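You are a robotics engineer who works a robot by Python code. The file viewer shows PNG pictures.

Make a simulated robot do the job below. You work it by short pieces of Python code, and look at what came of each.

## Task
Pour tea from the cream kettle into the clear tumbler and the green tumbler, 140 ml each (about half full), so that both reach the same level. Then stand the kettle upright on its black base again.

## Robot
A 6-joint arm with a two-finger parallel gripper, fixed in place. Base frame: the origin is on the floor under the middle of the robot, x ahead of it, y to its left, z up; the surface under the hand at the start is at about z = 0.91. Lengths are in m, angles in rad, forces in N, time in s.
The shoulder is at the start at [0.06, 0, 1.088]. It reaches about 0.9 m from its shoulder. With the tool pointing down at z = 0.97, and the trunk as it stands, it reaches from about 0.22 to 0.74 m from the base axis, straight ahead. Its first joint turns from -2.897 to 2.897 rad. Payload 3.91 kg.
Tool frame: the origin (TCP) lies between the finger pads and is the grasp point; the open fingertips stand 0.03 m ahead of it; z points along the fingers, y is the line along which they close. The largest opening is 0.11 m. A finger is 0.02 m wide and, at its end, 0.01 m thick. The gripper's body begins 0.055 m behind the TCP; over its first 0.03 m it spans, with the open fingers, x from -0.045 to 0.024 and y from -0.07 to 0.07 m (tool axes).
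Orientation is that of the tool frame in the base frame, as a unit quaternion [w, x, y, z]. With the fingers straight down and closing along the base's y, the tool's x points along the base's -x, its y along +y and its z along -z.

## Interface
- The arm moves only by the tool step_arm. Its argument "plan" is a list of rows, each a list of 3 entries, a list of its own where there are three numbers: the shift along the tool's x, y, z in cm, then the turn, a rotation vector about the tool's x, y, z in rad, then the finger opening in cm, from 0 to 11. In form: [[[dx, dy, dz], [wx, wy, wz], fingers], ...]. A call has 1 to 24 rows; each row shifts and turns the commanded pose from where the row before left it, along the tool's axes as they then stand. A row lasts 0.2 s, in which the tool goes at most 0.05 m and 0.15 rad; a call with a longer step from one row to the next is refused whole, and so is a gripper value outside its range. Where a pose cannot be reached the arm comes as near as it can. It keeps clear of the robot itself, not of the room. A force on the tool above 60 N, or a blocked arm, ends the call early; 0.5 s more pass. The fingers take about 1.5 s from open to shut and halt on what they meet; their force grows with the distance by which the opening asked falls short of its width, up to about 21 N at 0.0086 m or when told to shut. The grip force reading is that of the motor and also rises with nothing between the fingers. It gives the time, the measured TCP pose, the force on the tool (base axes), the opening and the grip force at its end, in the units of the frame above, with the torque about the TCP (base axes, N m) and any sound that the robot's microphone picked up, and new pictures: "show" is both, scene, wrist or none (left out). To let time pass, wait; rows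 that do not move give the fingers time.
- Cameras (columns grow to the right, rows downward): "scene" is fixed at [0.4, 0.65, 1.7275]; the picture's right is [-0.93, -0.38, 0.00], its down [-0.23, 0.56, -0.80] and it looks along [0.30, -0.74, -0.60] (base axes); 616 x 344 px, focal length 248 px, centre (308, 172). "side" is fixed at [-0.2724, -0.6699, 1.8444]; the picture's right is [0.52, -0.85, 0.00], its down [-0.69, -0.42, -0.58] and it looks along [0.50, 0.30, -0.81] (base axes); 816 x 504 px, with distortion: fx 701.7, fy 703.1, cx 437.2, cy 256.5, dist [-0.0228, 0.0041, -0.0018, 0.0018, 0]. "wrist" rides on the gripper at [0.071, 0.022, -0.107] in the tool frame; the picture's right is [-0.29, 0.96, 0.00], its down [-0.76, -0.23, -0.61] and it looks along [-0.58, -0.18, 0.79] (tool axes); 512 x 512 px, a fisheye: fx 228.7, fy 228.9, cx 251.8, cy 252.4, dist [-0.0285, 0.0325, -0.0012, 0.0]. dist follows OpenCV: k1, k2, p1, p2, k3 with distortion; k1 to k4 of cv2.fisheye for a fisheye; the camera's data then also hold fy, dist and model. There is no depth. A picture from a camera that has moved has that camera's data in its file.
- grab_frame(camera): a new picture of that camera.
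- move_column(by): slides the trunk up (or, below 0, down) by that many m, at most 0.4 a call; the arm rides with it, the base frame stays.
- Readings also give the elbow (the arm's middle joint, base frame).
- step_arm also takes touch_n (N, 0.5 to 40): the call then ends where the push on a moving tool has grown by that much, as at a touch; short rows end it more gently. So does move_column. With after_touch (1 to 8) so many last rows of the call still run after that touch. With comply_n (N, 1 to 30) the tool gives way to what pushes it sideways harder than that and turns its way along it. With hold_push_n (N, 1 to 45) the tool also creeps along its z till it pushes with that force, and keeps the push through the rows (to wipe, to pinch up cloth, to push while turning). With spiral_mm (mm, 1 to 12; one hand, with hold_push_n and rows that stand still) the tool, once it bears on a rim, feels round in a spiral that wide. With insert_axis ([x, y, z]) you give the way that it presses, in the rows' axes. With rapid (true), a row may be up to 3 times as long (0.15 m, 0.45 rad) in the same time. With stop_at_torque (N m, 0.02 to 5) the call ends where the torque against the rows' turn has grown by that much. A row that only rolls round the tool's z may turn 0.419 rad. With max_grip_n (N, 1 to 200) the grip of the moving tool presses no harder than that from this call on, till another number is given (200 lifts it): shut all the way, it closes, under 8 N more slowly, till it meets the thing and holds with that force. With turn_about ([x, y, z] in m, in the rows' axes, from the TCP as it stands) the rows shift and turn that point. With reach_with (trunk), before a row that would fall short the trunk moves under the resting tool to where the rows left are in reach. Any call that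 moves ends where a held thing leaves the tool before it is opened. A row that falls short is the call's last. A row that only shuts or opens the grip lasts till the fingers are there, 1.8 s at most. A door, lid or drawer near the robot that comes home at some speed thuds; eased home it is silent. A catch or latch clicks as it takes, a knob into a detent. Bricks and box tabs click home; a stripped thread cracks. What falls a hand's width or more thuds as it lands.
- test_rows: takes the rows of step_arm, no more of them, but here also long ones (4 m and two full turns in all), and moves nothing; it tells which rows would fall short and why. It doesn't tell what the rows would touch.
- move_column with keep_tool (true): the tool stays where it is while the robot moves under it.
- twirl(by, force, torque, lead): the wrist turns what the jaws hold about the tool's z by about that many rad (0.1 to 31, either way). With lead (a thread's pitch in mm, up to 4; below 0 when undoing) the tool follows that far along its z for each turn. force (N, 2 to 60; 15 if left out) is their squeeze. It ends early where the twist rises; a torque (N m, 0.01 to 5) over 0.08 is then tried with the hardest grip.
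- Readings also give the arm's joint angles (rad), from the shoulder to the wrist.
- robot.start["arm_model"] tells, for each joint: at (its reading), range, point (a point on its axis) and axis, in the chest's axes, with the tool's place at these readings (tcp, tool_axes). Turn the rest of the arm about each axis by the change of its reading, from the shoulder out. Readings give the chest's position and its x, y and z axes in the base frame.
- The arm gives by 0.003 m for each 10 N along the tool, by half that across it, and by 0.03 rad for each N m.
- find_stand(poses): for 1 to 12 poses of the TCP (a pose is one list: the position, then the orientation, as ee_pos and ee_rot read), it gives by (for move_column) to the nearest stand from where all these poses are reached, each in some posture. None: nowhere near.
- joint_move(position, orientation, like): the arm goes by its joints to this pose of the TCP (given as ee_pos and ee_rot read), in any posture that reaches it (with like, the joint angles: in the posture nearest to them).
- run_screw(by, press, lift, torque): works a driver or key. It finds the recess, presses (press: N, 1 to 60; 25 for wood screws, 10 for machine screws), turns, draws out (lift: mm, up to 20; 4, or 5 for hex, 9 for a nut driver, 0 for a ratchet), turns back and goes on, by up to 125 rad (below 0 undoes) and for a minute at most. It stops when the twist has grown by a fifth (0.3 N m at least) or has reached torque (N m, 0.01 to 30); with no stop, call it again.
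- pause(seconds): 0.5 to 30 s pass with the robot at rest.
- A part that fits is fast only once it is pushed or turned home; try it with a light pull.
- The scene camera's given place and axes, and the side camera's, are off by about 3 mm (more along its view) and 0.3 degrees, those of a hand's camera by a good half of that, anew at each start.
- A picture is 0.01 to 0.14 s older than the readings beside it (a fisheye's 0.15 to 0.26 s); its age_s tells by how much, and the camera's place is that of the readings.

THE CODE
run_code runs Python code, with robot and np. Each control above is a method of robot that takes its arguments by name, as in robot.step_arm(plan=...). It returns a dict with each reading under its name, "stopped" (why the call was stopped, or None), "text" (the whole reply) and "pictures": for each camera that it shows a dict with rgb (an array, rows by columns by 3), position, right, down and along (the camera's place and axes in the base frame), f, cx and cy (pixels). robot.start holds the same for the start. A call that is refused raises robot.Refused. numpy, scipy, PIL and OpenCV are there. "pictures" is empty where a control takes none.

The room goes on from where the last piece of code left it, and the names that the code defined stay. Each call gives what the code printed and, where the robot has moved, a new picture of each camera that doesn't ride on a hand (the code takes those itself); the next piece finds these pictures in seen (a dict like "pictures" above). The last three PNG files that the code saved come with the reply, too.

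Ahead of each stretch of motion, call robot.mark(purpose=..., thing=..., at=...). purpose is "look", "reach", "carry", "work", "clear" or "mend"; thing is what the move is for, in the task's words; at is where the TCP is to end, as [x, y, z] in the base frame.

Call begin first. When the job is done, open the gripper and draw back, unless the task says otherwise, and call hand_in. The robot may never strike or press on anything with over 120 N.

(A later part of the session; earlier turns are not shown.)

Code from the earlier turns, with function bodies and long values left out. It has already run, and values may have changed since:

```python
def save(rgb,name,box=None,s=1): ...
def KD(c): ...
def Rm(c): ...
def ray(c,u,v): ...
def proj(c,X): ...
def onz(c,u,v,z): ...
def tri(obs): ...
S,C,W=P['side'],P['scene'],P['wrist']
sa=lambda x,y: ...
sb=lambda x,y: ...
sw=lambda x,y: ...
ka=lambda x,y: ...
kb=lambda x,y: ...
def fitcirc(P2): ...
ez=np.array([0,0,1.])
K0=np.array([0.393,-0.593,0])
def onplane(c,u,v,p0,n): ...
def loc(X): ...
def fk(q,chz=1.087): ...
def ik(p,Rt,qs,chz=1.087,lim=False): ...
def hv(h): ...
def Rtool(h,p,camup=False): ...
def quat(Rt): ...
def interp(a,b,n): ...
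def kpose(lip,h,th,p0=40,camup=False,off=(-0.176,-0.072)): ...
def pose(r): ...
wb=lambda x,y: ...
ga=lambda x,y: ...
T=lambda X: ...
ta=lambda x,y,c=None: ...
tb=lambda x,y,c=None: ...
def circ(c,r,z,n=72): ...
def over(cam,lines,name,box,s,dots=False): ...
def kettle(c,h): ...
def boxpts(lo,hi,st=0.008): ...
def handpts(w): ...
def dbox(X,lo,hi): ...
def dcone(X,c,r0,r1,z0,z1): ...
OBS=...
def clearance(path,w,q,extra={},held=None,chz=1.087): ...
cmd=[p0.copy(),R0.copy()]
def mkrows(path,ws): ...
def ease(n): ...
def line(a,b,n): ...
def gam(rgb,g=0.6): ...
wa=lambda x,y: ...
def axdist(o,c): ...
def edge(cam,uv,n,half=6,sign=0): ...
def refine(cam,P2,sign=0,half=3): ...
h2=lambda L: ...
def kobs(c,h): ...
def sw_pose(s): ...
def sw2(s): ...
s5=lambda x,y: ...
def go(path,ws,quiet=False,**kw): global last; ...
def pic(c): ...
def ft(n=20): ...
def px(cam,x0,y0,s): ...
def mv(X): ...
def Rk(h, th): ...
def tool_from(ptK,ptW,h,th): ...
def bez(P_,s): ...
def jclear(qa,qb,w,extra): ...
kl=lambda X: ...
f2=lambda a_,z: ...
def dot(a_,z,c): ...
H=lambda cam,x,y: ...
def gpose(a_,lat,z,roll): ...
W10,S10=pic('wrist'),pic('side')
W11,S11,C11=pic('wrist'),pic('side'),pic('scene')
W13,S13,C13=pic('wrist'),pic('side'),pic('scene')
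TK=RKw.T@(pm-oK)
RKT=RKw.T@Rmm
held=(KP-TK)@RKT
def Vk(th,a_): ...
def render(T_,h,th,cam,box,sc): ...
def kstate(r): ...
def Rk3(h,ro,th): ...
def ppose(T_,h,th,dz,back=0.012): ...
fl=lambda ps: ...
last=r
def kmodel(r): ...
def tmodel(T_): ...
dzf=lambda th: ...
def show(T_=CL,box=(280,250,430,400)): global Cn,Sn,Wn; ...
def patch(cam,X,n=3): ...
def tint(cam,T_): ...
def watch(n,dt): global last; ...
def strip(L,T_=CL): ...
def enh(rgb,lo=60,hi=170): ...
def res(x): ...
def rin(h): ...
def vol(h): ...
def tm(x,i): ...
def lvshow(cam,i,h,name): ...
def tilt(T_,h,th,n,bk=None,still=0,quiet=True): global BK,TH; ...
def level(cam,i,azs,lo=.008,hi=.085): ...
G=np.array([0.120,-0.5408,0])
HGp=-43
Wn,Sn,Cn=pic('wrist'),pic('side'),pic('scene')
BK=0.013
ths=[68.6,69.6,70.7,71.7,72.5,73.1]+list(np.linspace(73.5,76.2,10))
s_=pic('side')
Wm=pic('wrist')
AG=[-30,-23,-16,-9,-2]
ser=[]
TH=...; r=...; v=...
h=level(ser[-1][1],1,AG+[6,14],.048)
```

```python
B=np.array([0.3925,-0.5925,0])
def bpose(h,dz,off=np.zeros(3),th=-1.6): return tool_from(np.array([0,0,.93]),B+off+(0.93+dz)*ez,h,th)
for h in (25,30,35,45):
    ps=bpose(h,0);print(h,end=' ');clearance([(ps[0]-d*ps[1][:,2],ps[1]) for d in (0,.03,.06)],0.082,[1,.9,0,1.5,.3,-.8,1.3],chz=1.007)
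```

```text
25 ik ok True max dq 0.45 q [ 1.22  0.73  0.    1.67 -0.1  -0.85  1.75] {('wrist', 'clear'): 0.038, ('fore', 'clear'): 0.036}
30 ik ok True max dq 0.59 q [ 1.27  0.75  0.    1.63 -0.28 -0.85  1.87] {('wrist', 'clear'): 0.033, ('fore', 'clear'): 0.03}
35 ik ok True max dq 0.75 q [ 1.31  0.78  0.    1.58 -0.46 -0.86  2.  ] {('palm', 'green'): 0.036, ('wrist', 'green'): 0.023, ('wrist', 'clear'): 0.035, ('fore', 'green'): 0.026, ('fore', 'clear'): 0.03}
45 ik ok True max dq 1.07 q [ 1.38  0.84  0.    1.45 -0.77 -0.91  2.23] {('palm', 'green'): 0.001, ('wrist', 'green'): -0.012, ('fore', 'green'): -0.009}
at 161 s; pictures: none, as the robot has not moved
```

```python
HB=22;end=bpose(HB,0.032);a=cmd[0].copy()
path=[(bez([a,a+[-0.01,0.0,0.08],[0.12,-0.52,1.27],end[0]+[0,0,0.19],end[0]],s),Rk3(bez([HGp,HGp,-10,HB,HB],s),0,bez([67,60,15,-1.6,-1.6],s))@RKT) for s in ease(24)]
clearance(path,0.082,last['joint angles'],held=held,chz=1.007)
rw=mkrows(path,.11);print(max(np.linalg.norm(x[0]) for x in rw),max(np.linalg.norm(x[1]) for x in rw))
t=robot.test_rows(plan=rw)['text'];print(t)
dmin=min(min(OBS[o](held@x[1].T+x[0]).min() for o in OBS if o!='counter') for x in path);print(dmin)
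if t.startswith('every') and dmin>0.03:
    robot.mark(purpose='carry',thing='cream kettle to its black base',at=[float(x) for x in bpose(HB,0)[0]])
    r=go(path,0.11);print(kstate(r))
    pm,Rmm=pose(r);print('foot centre',pm+Rmm@RKT.T@(np.array([0,0,.93])-TK))
    Wn,Sn,Cn=pic('wrist'),pic('side'),pic('scene')
    save(np.hstack([gam(W13['rgb'])[100:440],gam(Wn['rgb'])[100:440]]),'a.png',None,1.5)
    over(dict(Sn,rgb=gam(Sn['rgb'])),kmodel(r)+[circ(B,.089,.911)],'b.png',(520,130,730,350),5,True)
    save(Sn['rgb'],'c.png',(340,290,560,450),6)
```

```text
ik ok True max dq 0.22 q [ 1.19  0.77  0.    1.45  0.01 -0.67  1.67] {('kettle', 'green'): 0.036}
3.2468500871826653 0.13558575239274176
every row is in reach
0.03576461925359014
clock: 168.2
ee_pos: [0.3139, -0.6371, 1.0627]
ee_rot: [0.696, 0.693, 0.1, 0.16]
ft_force: [0.2, 0.0, -11.9]
wrist_torque: [-0.36, 0.76, -0.01]
grip_width: 0.0816
finger_force: 0.0
joint angles: [1.189, 0.77, 0.0, 1.463, 0.017, -0.682, 1.639]
elbow: [0.1459, -0.2153, 1.2903]
joints allow a turn about the tool's z of: [1.222, -4.538]
trunk travel left (down, up): [-0.448, 0.142]
chest position: [0.0007, -0.0011, 1.0077]
chest axes: [[1.0, 0.0, -0.0006], [0.0, 1.0, 0.0015], [0.0006, -0.0015, 1.0]] 
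 err mm [ 0.8165  0.5399 -3.9525] rot [-0.0099  0.0228 -0.0028]
(array([ 0.4628, -0.5643,  1.1481]), array([21.8373, -0.0355, -0.1763]))
foot centre [ 0.391  -0.5932  0.9558]
at 168 s; pictures: scene, side, a.png, b.png, c.png
```

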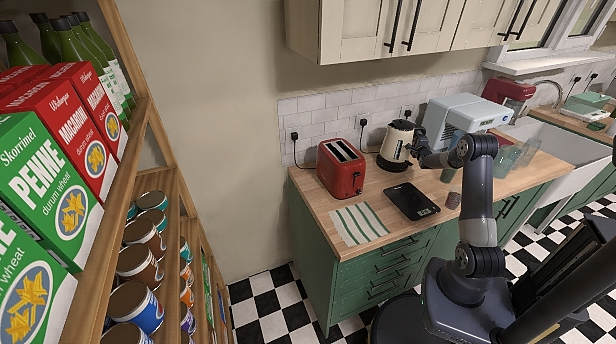

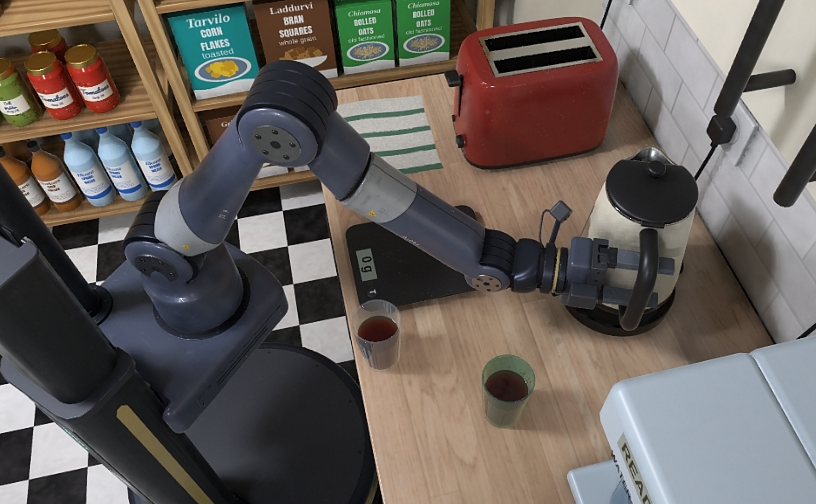

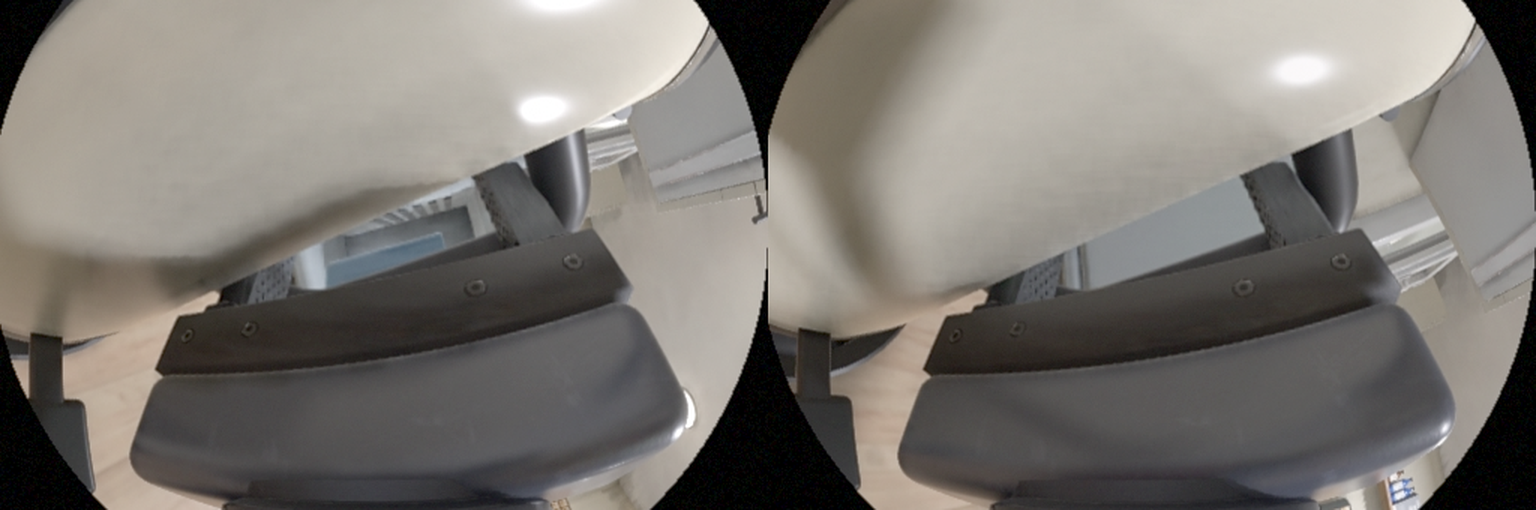

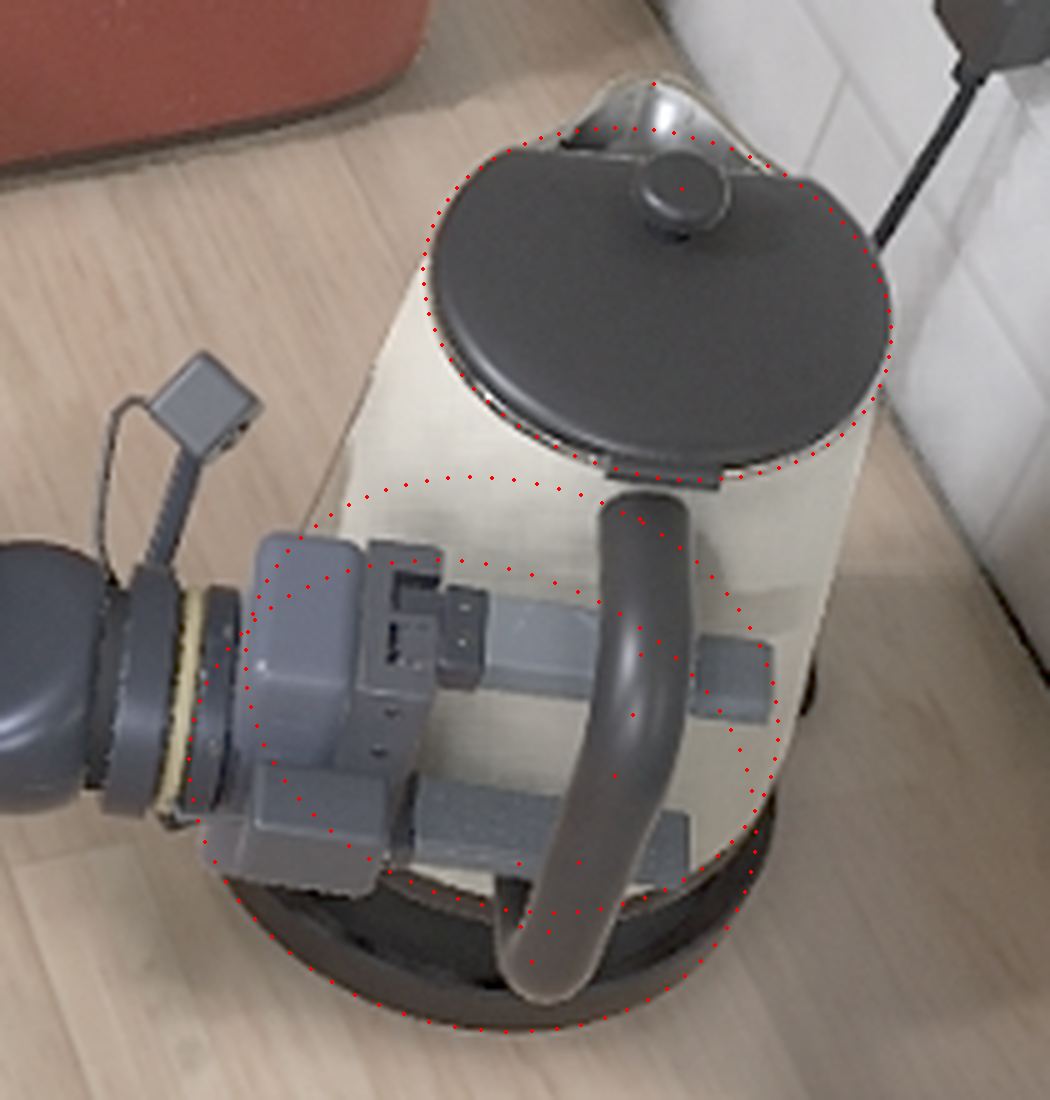

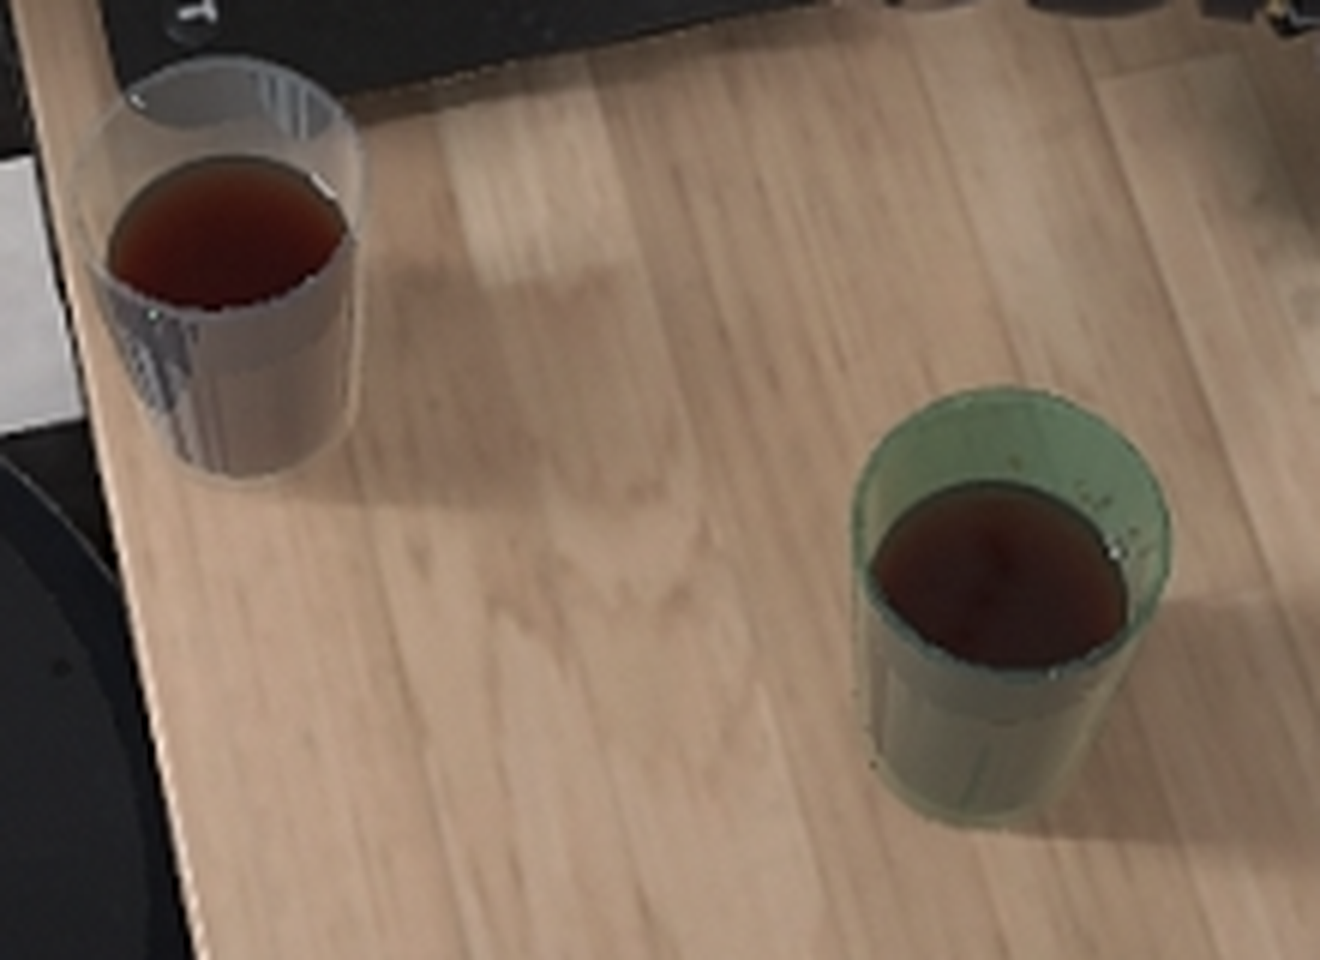

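```python
off=np.array([0.001,0.0005,0])
path=[bpose(HB,dz,off,th) for dz,th in [(.029,-1.5),(.0245,-1.5),(.02,-1.5),(.0155,-1.5),(.0115,-1.5),(.0085,-1.5),(.0065,-1.5),(.005,-1.2),(.0035,-.8),(.002,-.4),(.0005,0)]]
r=go(path,0.11,touch_n=11);print(kstate(r))
pm,Rmm=pose(r);print('foot centre',pm+Rmm@RKT.T@(np.array([0,0,.93])-TK))
Wn,Sn,Cn=pic('wrist'),pic('side'),pic('scene')
save(np.hstack([gam(W11['rgb'])[100:440],gam(Wn['rgb'])[100:440]]),'a.png',None,1.5)
over(dict(Sn,rgb=gam(Sn['rgb'])),kettle(K0,HB)+[circ(B,.089,.911)],'b.png',(520,130,730,350),5,True)
save(np.hstack([gam(C['rgb'])[115:180,370:435],gam(Cn['rgb'])[115:180,370:435]]),'c.png',None,11)
```

```text
clock: 172.9
ee_pos: [0.3167, -0.6361, 1.0357]
ee_rot: [0.694, 0.696, 0.105, 0.155]
ft_force: [-0.3, -2.7, -4.5]
wrist_torque: [0.2, 0.44, -0.02]
grip_width: 0.0814
finger_force: 0.1
joint angles: [1.182, 0.82, 0.0, 1.464, 0.03, -0.724, 1.616]
elbow: [0.1515, -0.2264, 1.2767]
joints allow a turn about the tool's z of: [1.396, -4.538]
trunk travel left (down, up): [-0.448, 0.142]
chest position: [0.0004, -0.0009, 1.0078]
chest axes: [[1.0, -0.0001, -0.0003], [0.0001, 1.0, 0.0012], [0.0003, -0.0012, 1.0]] 
 err mm [-0.1255 -0.0679 -1.9398] rot [ 0.0049  0.0122 -0.0028]
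(array([ 0.4669, -0.5637,  1.1191]), array([21.8348,  0.5203,  0.5416]))
foot centre [ 0.3922 -0.5918  0.9279]
at 173 s; pictures: scene, side, a.png, b.png, c.png
```

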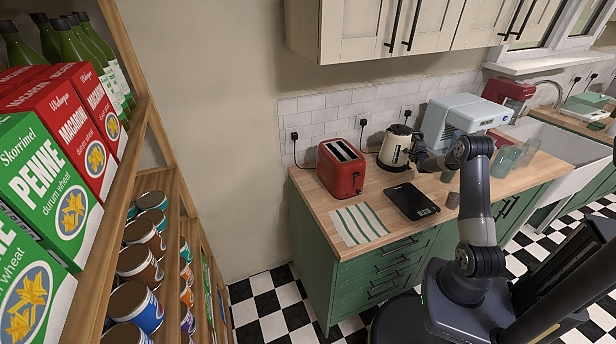

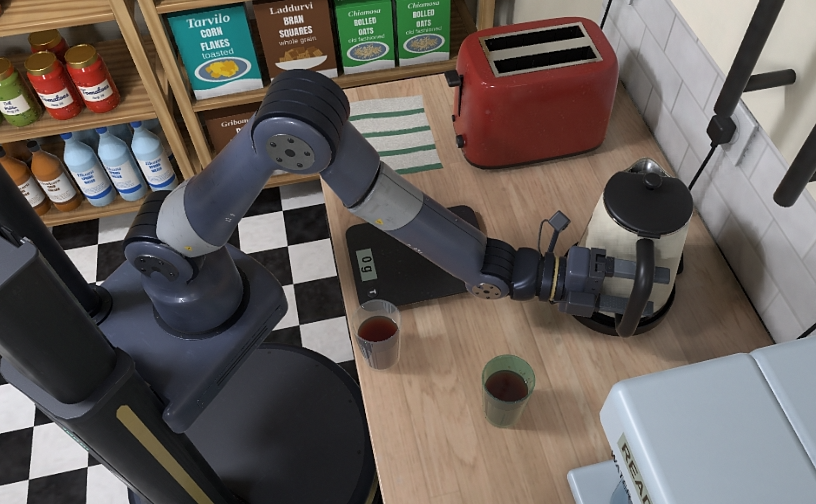

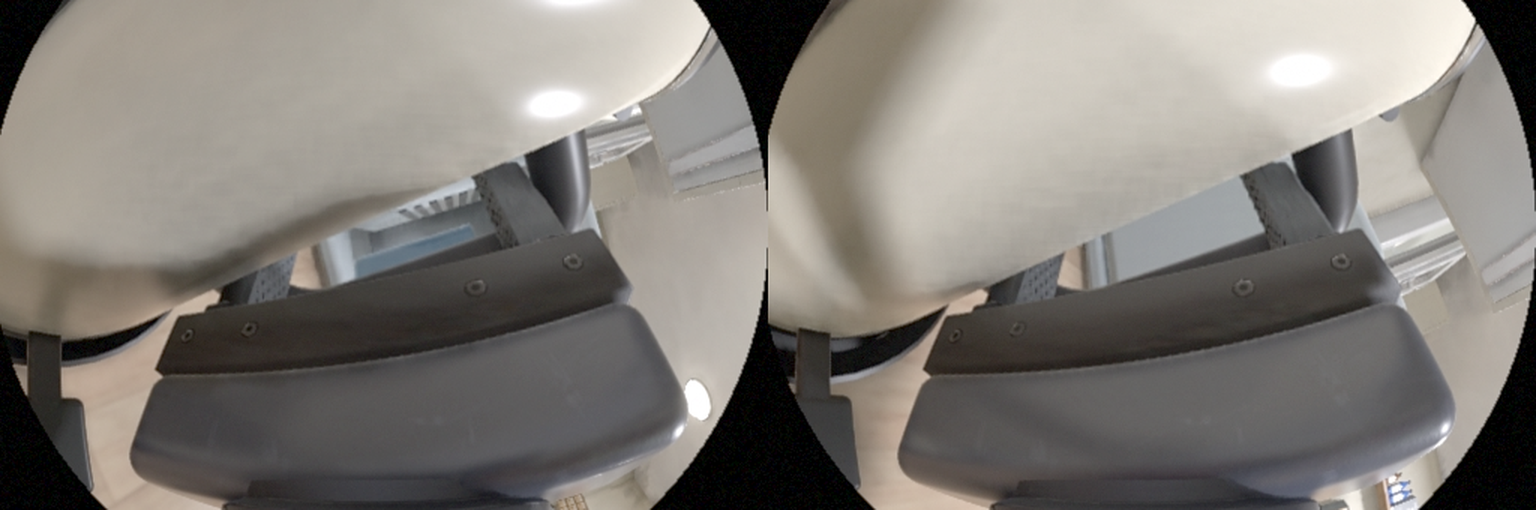

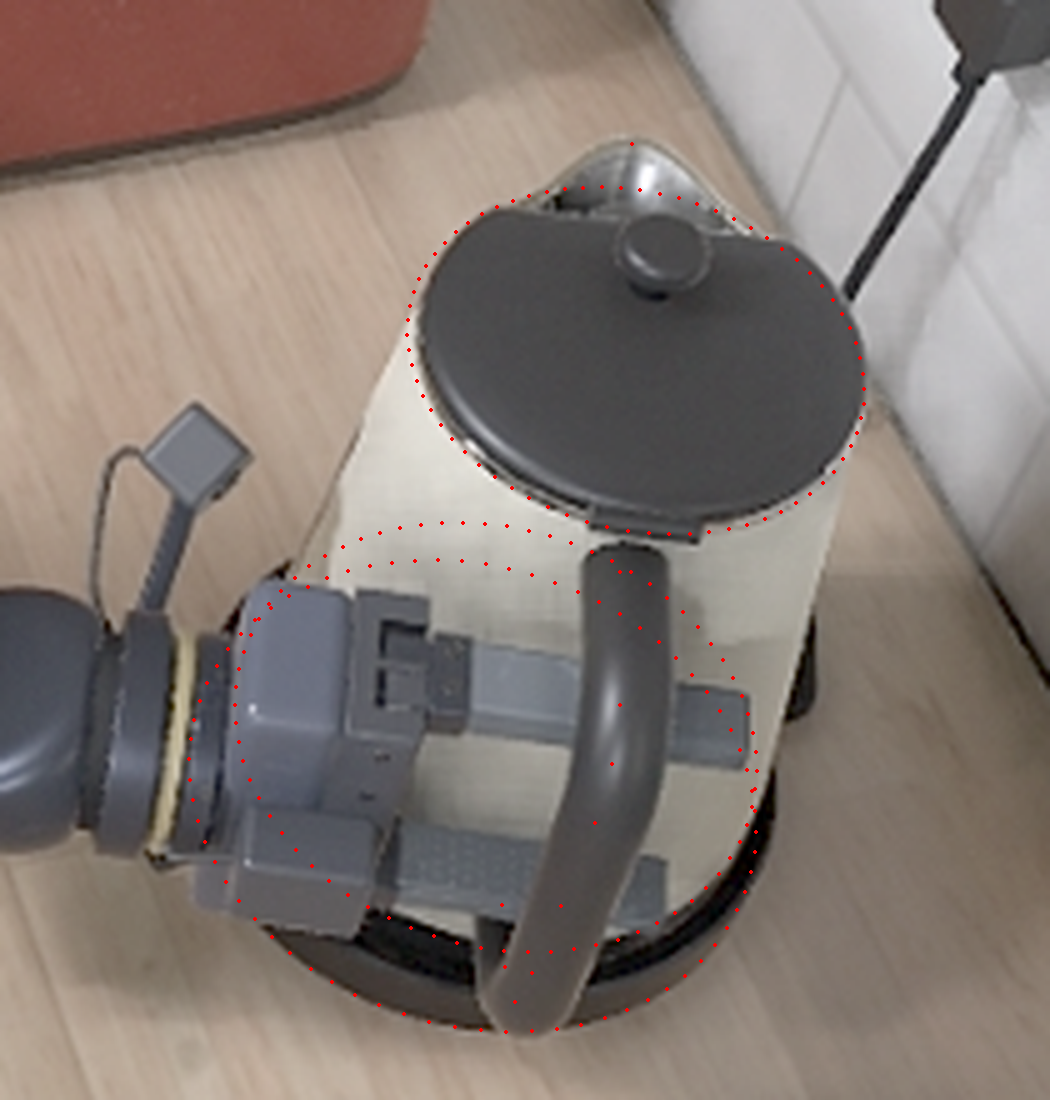

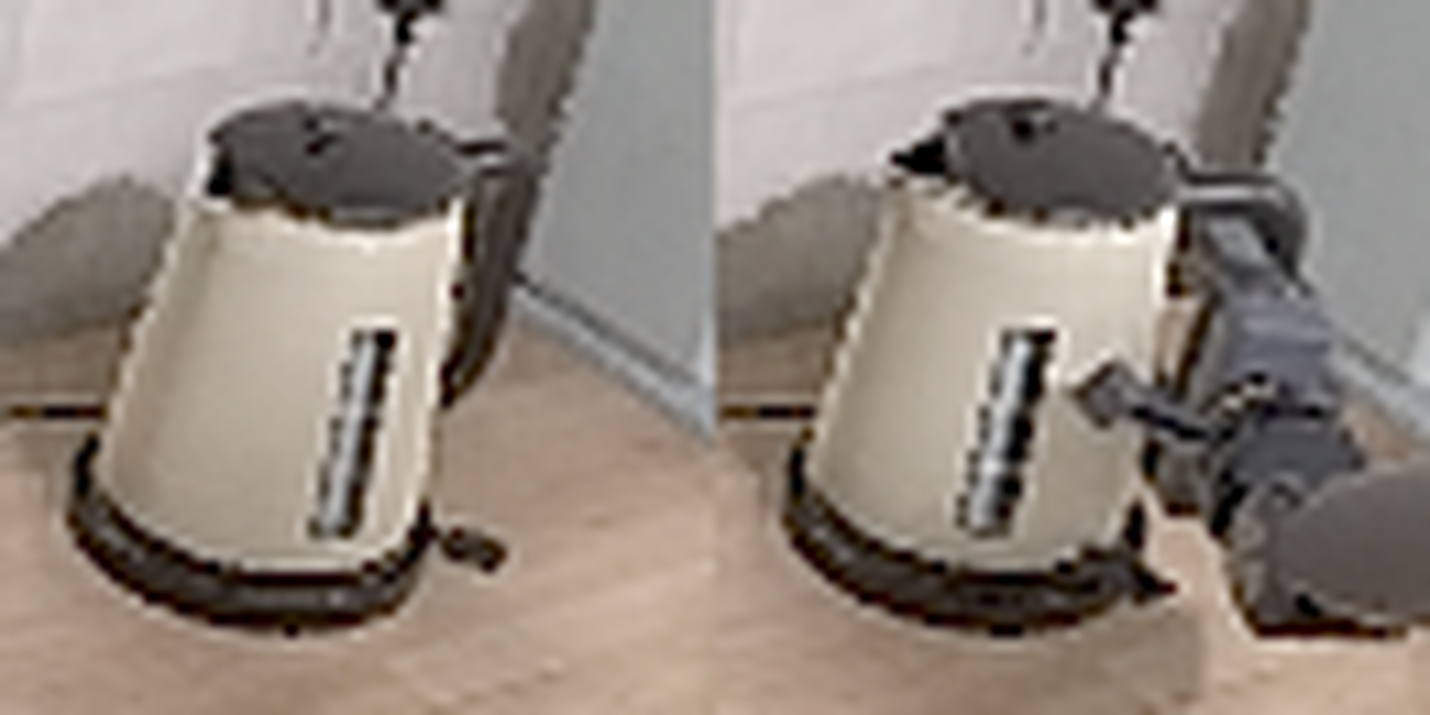

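```python
K3=np.array([0.393,-0.593,0]);RK3=Rk(HB,0)
rel=gpose(-0.091,-0.009,1.0365,1.0)
out1=gpose(-0.092,0.05,1.0375,0.5)
fin=(out1[0]+np.array([-0.035,0.085,0.11]),out1[1])
robot.mark(purpose='clear',thing='cream kettle',at=[float(x) for x in fin[0]])
a=tuple(cmd)
r=go([(a[0]-0.001*ez,a[1])]+interp((a[0]-0.001*ez,a[1]),rel,4),0.06)
Wn,Sn,Cn=pic('wrist'),pic('side'),pic('scene')
save(np.hstack([gam(W10['rgb'])[100:440],gam(Wn['rgb'])[100:440]]),'a.png',None,1.5)
over(dict(Sn,rgb=gam(Sn['rgb'])),kettle(K0,HB)+[circ(B,.089,.911)],'b.png',(520,130,730,350),5,True)
```

```text
clock: 174.4
ee_pos: [0.3128, -0.6341, 1.0369]
ee_rot: [0.693, 0.696, 0.126, 0.142]
ft_force: [0.9, -0.7, -0.9]
wrist_torque: [0.05, -0.04, -0.02]
grip_width: 0.06
finger_force: 0.1
joint angles: [1.194, 0.812, 0.0, 1.475, -0.007, -0.714, 1.599]
elbow: [0.1499, -0.2264, 1.2789]
joints allow a turn about the tool's z of: [1.396, -4.538]
trunk travel left (down, up): [-0.448, 0.142]
chest position: [-0.0006, -0.0005, 1.0076]
chest axes: [[1.0, 0.0, -0.0002], [0.0, 1.0, 0.0008], [0.0002, -0.0008, 1.0]] 
 err mm [0.8023 1.3339 0.4   ] rot [ 0.002  -0.0052 -0.0028]
at 174 s; pictures: scene, side, a.png, b.png
```

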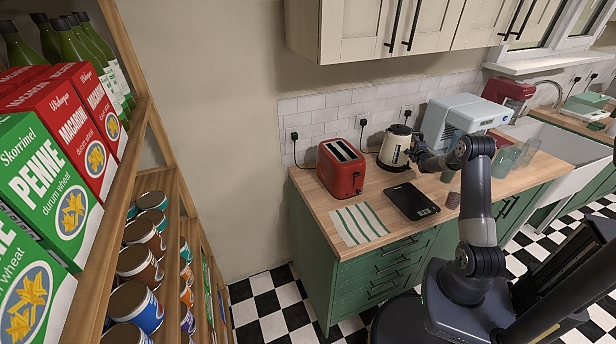

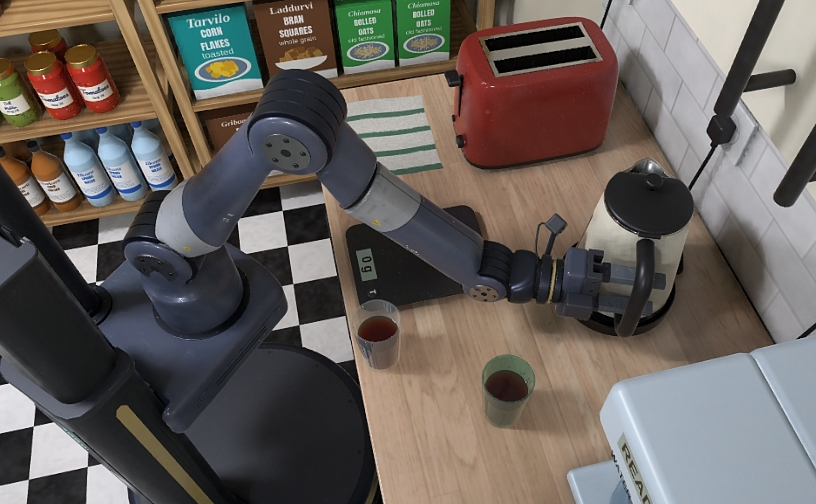

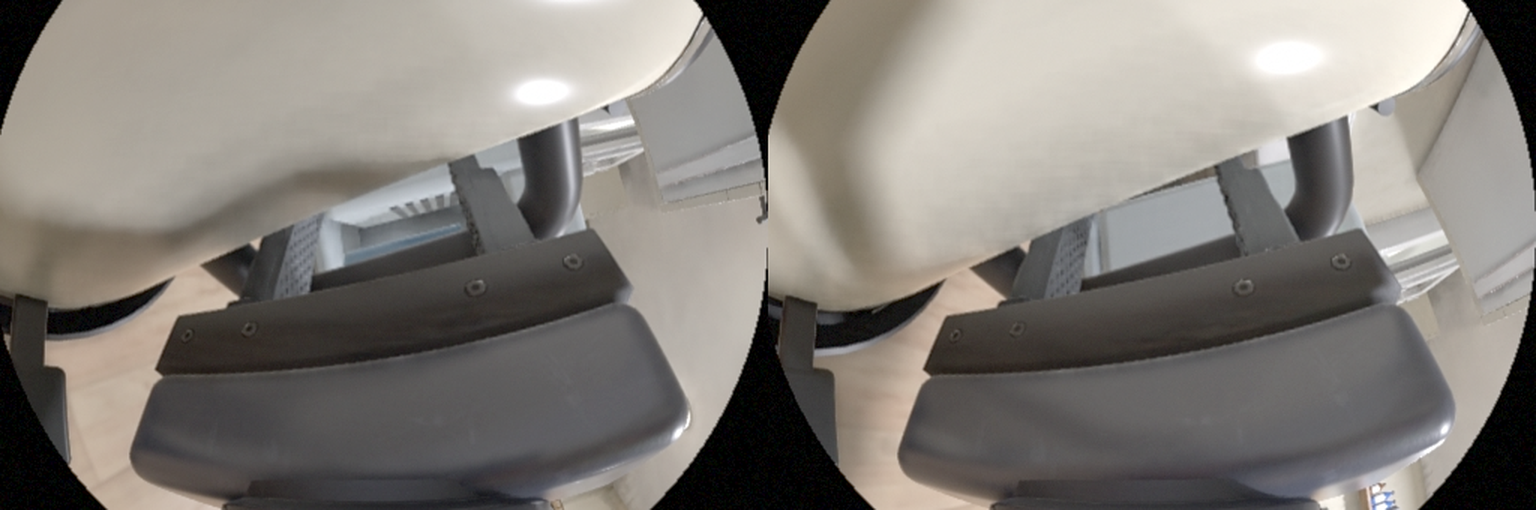

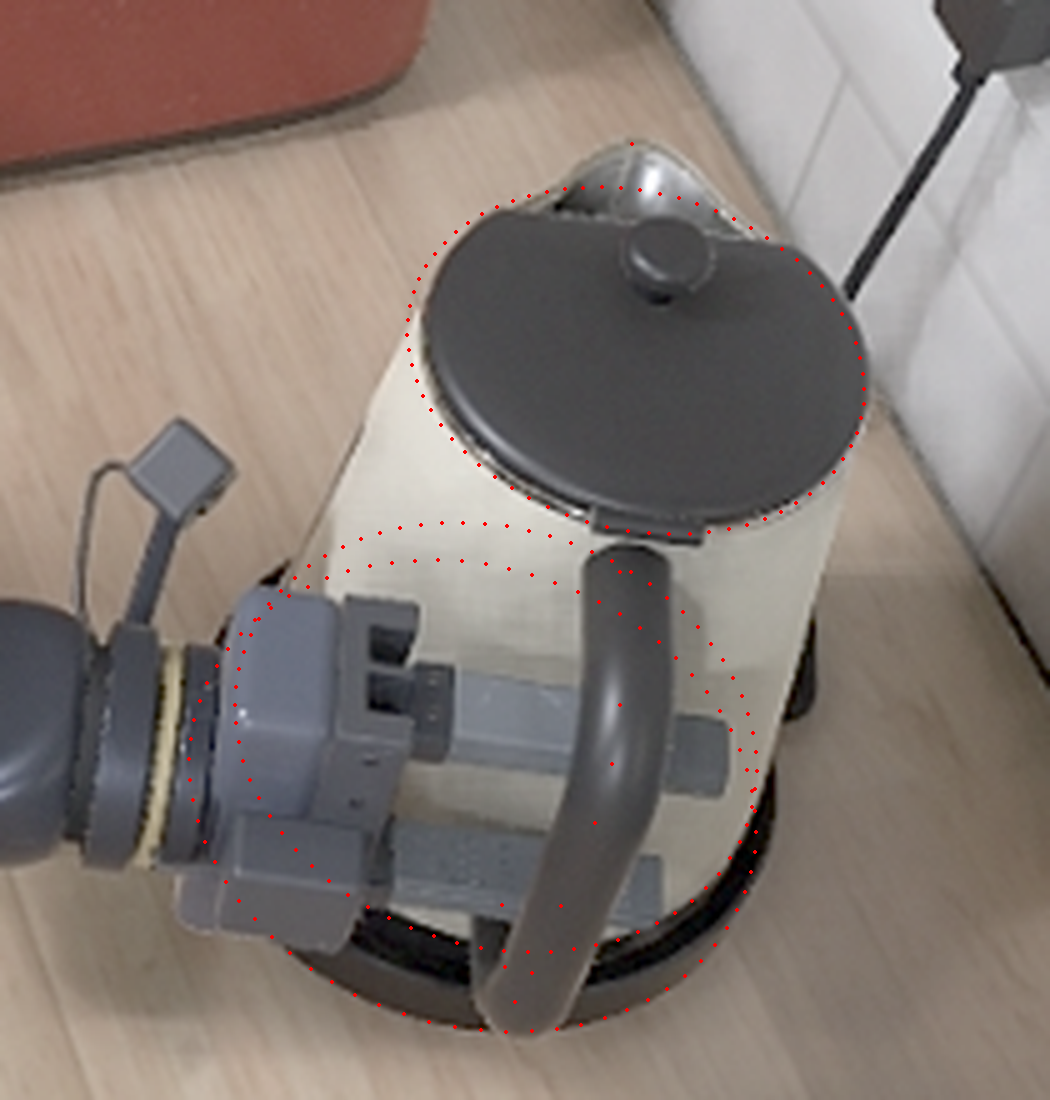

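```python
a=tuple(cmd)
p1=[(a[0]+(out1[0]-a[0])*s,out1[1]) for s in (.07,.2,.38,.58,.79,1)]
fin=(out1[0]+np.array([-0.02,0.10,0.10]),out1[1])
p2=[(bez([out1[0],out1[0]-0.04*out1[1][:,2]+0.015*ez,fin[0]],s),out1[1]) for s in (.16,.33,.5,.66,.8,.91,.97,1)]
q=clearance(p1,0.06,last['joint angles'],kobs(K3,HB),chz=1.007)
ws=[0.06]*8+[0.07,0.082,0.095,0.11,0.11,0.11]
for x,w in zip(p2,ws[6:]): q=clearance([x],w,q,kobs(K3,HB),chz=1.007)
print(robot.test_rows(plan=mkrows(p1+p2,ws))['text'])
```

```text
ik ok True max dq 0.05 q [ 1.2   0.7   0.    1.69 -0.02 -0.82  1.59] {('f', 'body'): 0.007, ('f', 'handle'): 0.007, ('f', 'switch'): 0.024, ('palm', 'body'): 0.008, ('palm', 'handle'): 0.039, ('palm', 'switch'): 0.002, ('cam', 'body'): 0.021}
ik ok True max dq 0.05 q [ 1.2   0.67  0.    1.73 -0.02 -0.83  1.59] {('f', 'body'): 0.014, ('f', 'handle'): 0.026, ('f', 'switch'): 0.03, ('palm', 'switch'): 0.017, ('wrist', 'clear'): 0.035, ('fore', 'clear'): 0.038}
ik ok True max dq 0.05 q [ 1.2   0.61  0.    1.78 -0.01 -0.83  1.59] {('f', 'body'): 0.021, ('f', 'handle'): 0.038, ('f', 'switch'): 0.039, ('palm', 'switch'): 0.034, ('wrist', 'clear'): 0.032, ('fore', 'clear'): 0.035}
ik ok True max dq 0.07 q [ 1.19  0.55  0.    1.83 -0.   -0.81  1.58] {('f', 'body'): 0.03, ('wrist', 'clear'): 0.037, ('fore', 'clear'): 0.04}
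ik ok True max dq 0.07 q [ 1.18  0.47  0.    1.87  0.01 -0.78  1.57] {('f', 'body'): 0.04}
ik ok True max dq 0.07 q [ 1.17  0.4   0.    1.91  0.03 -0.74  1.56] {}
ik ok True max dq 0.06 q [ 1.16  0.33  0.    1.93  0.05 -0.7   1.54] {}
ik ok True max dq 0.04 q [ 1.15  0.3   0.    1.94  0.06 -0.67  1.53] {}
ik ok True max dq 0.02 q [ 1.15  0.28  0.    1.95  0.07 -0.65  1.53] {}
every row is in reach
at 174 s; pictures: scene, side
```

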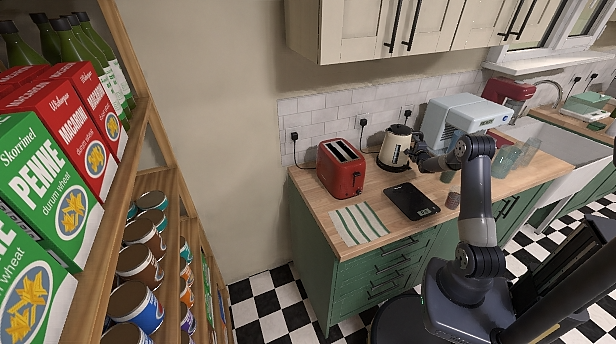

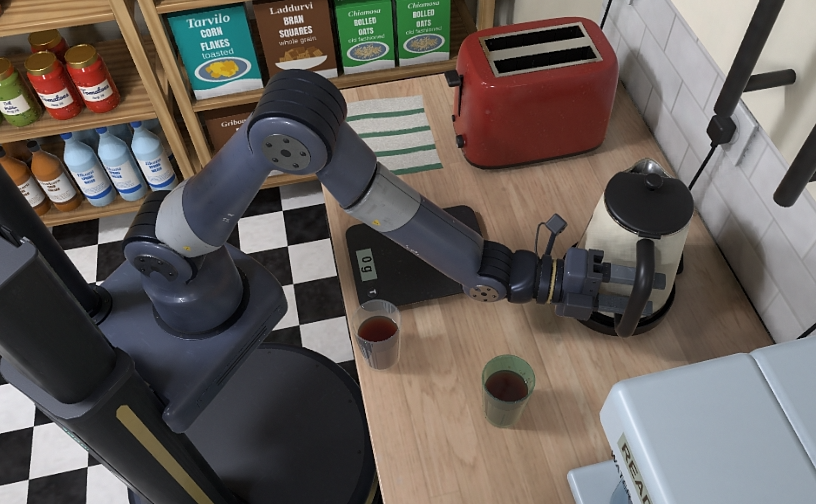

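```python
robot.mark(purpose='clear',thing='cream kettle',at=[float(x) for x in fin[0]])
r=go(p1+p2,ws)
Wn,Sn,Cn=pic('wrist'),pic('side'),pic('scene')
for i,azs in ((0,range(10,80,10)),(1,range(-10,60,10))):
    h=level(Sn,i,list(azs),.04);print(['clear','green'][i],h,vol(np.median(h)))
save(np.hstack([S['rgb'][140:440,340:720],Sn['rgb'][140:440,340:720]]),'a.png',None,2.2)
save(gam(Wn['rgb']),'b.png',None,2)
over(dict(Sn,rgb=gam(Sn['rgb'])),kettle(K0,HB)+[circ(B,.089,.911),np.array([K3+RK3@[-.0749,.1009,.953]]),np.array([K3+RK3@[-.0542,.1142,.953]])],'c.png',(520,130,730,350),5,True)
```

```text
clock: 177.7
ee_pos: [0.2695, -0.4789, 1.1383]
ee_rot: [0.692, 0.697, 0.131, 0.136]
ft_force: [-0.5, -0.3, 0.7]
wrist_torque: [0.0, -0.01, -0.01]
grip_width: 0.1101
finger_force: 0.0
joint angles: [1.138, 0.274, 0.0, 1.948, 0.086, -0.649, 1.511]
elbow: [0.0898, -0.0615, 1.3638]
joints allow a turn about the tool's z of: [1.396, -4.538]
trunk travel left (down, up): [-0.448, 0.142]
chest position: [-0.0008, -0.0, 1.0076]
chest axes: [[1.0, 0.0, 0.0], [0.0, 1.0, 0.0002], [0.0, -0.0002, 1.0]] 
 err mm [0.5312 2.2046 0.8   ] rot [ 0.005   0.0025 -0.0041]
clear [0.0654 0.0656 0.0652 0.0654 0.0654 0.0652 0.0652] 144.68853878740168
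green [0.0654 0.0654 0.0654 0.0656 0.0656 0.0658 0.0656] 145.230154046876
at 178 s; pictures: scene, side, a.png, b.png, c.png
```

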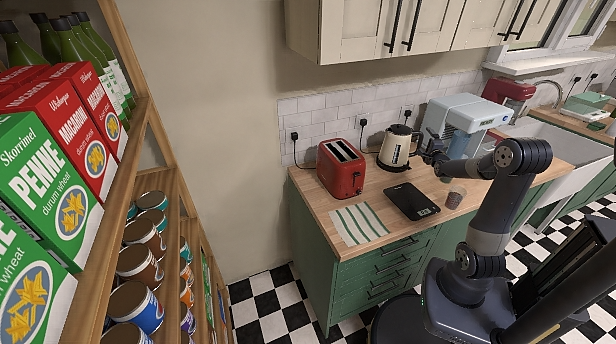

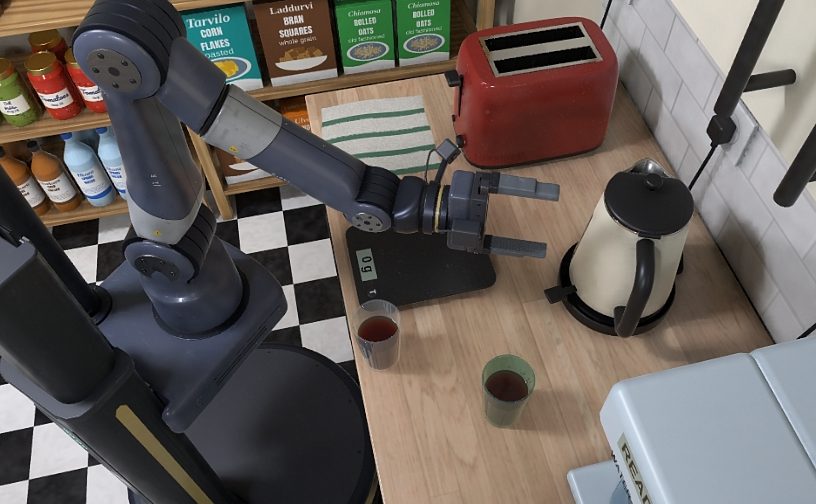

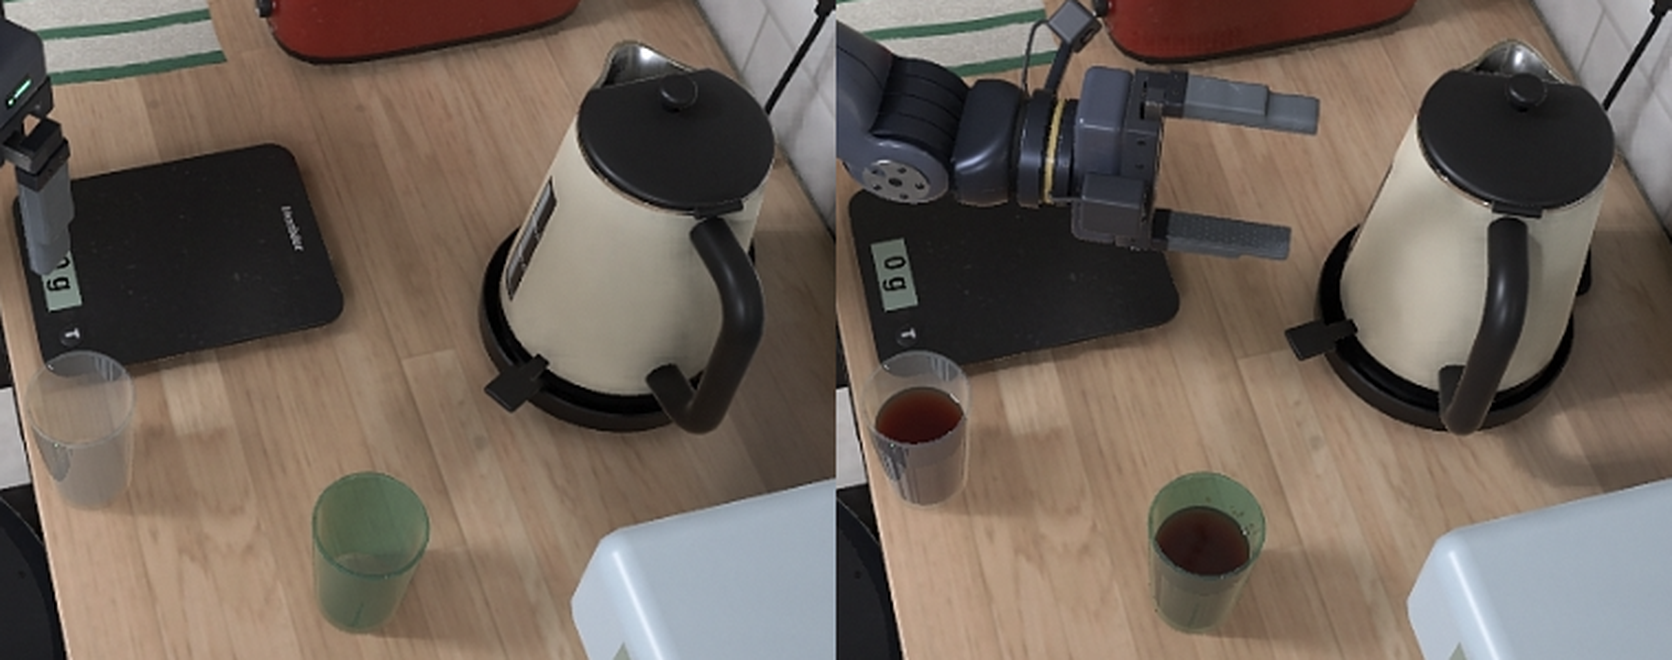

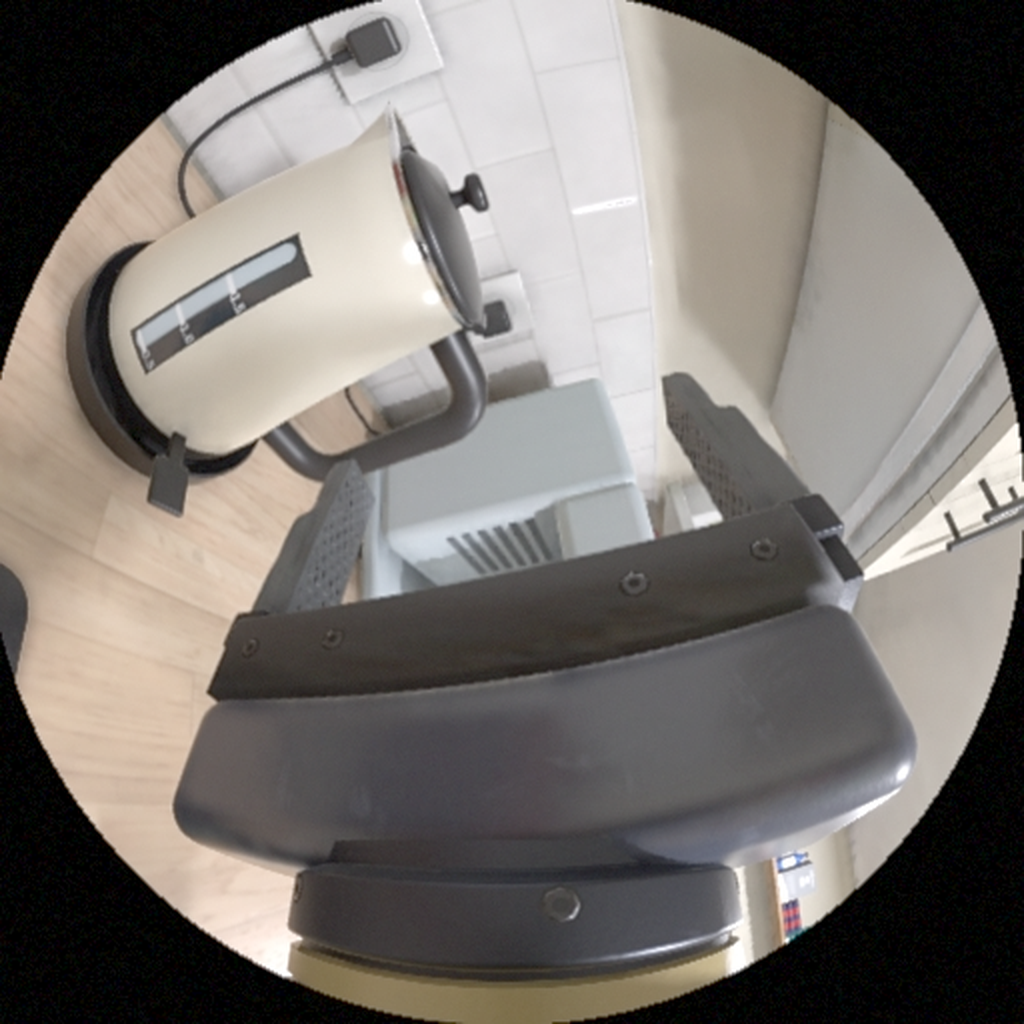

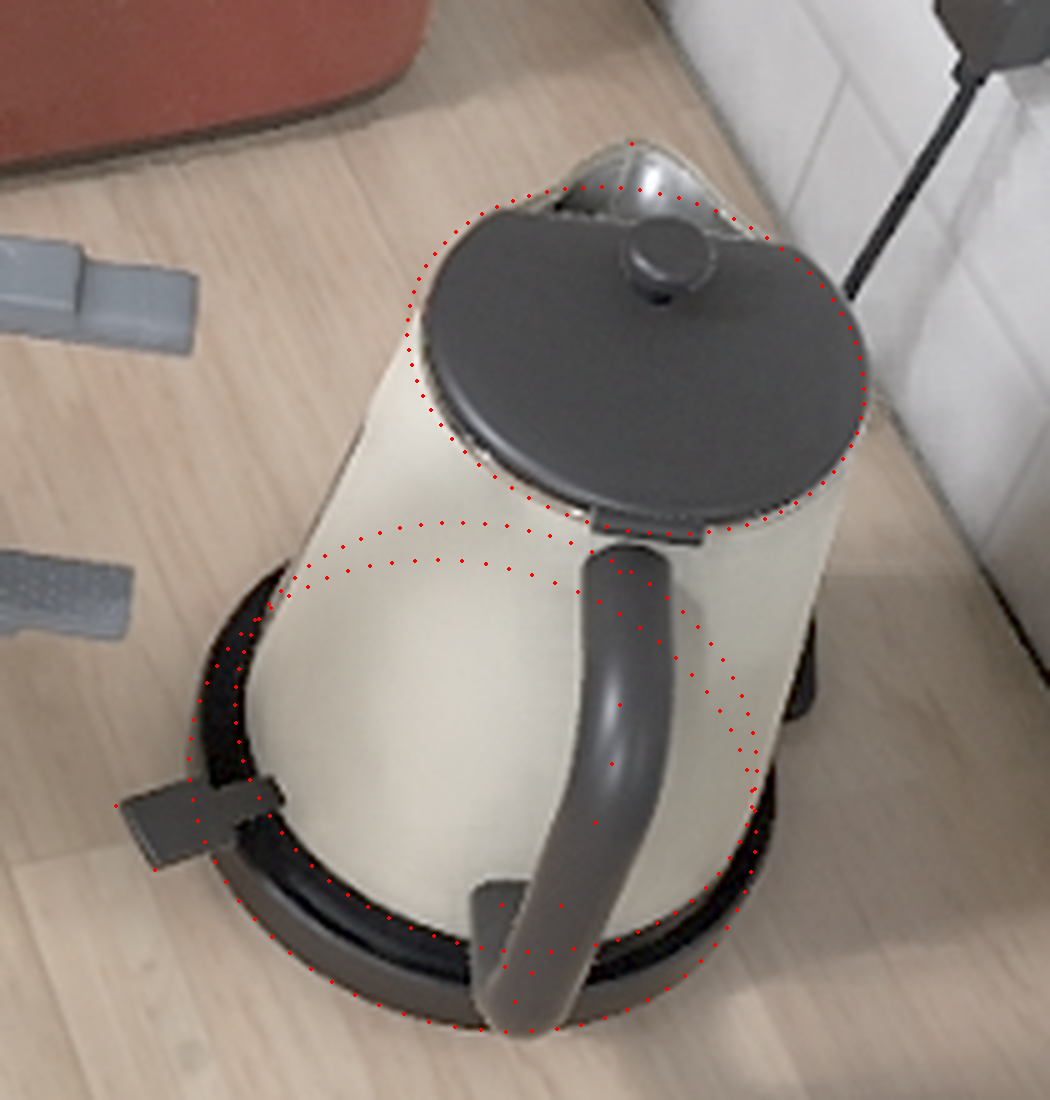

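Request:
hand_in()

```text
Handed in.
```

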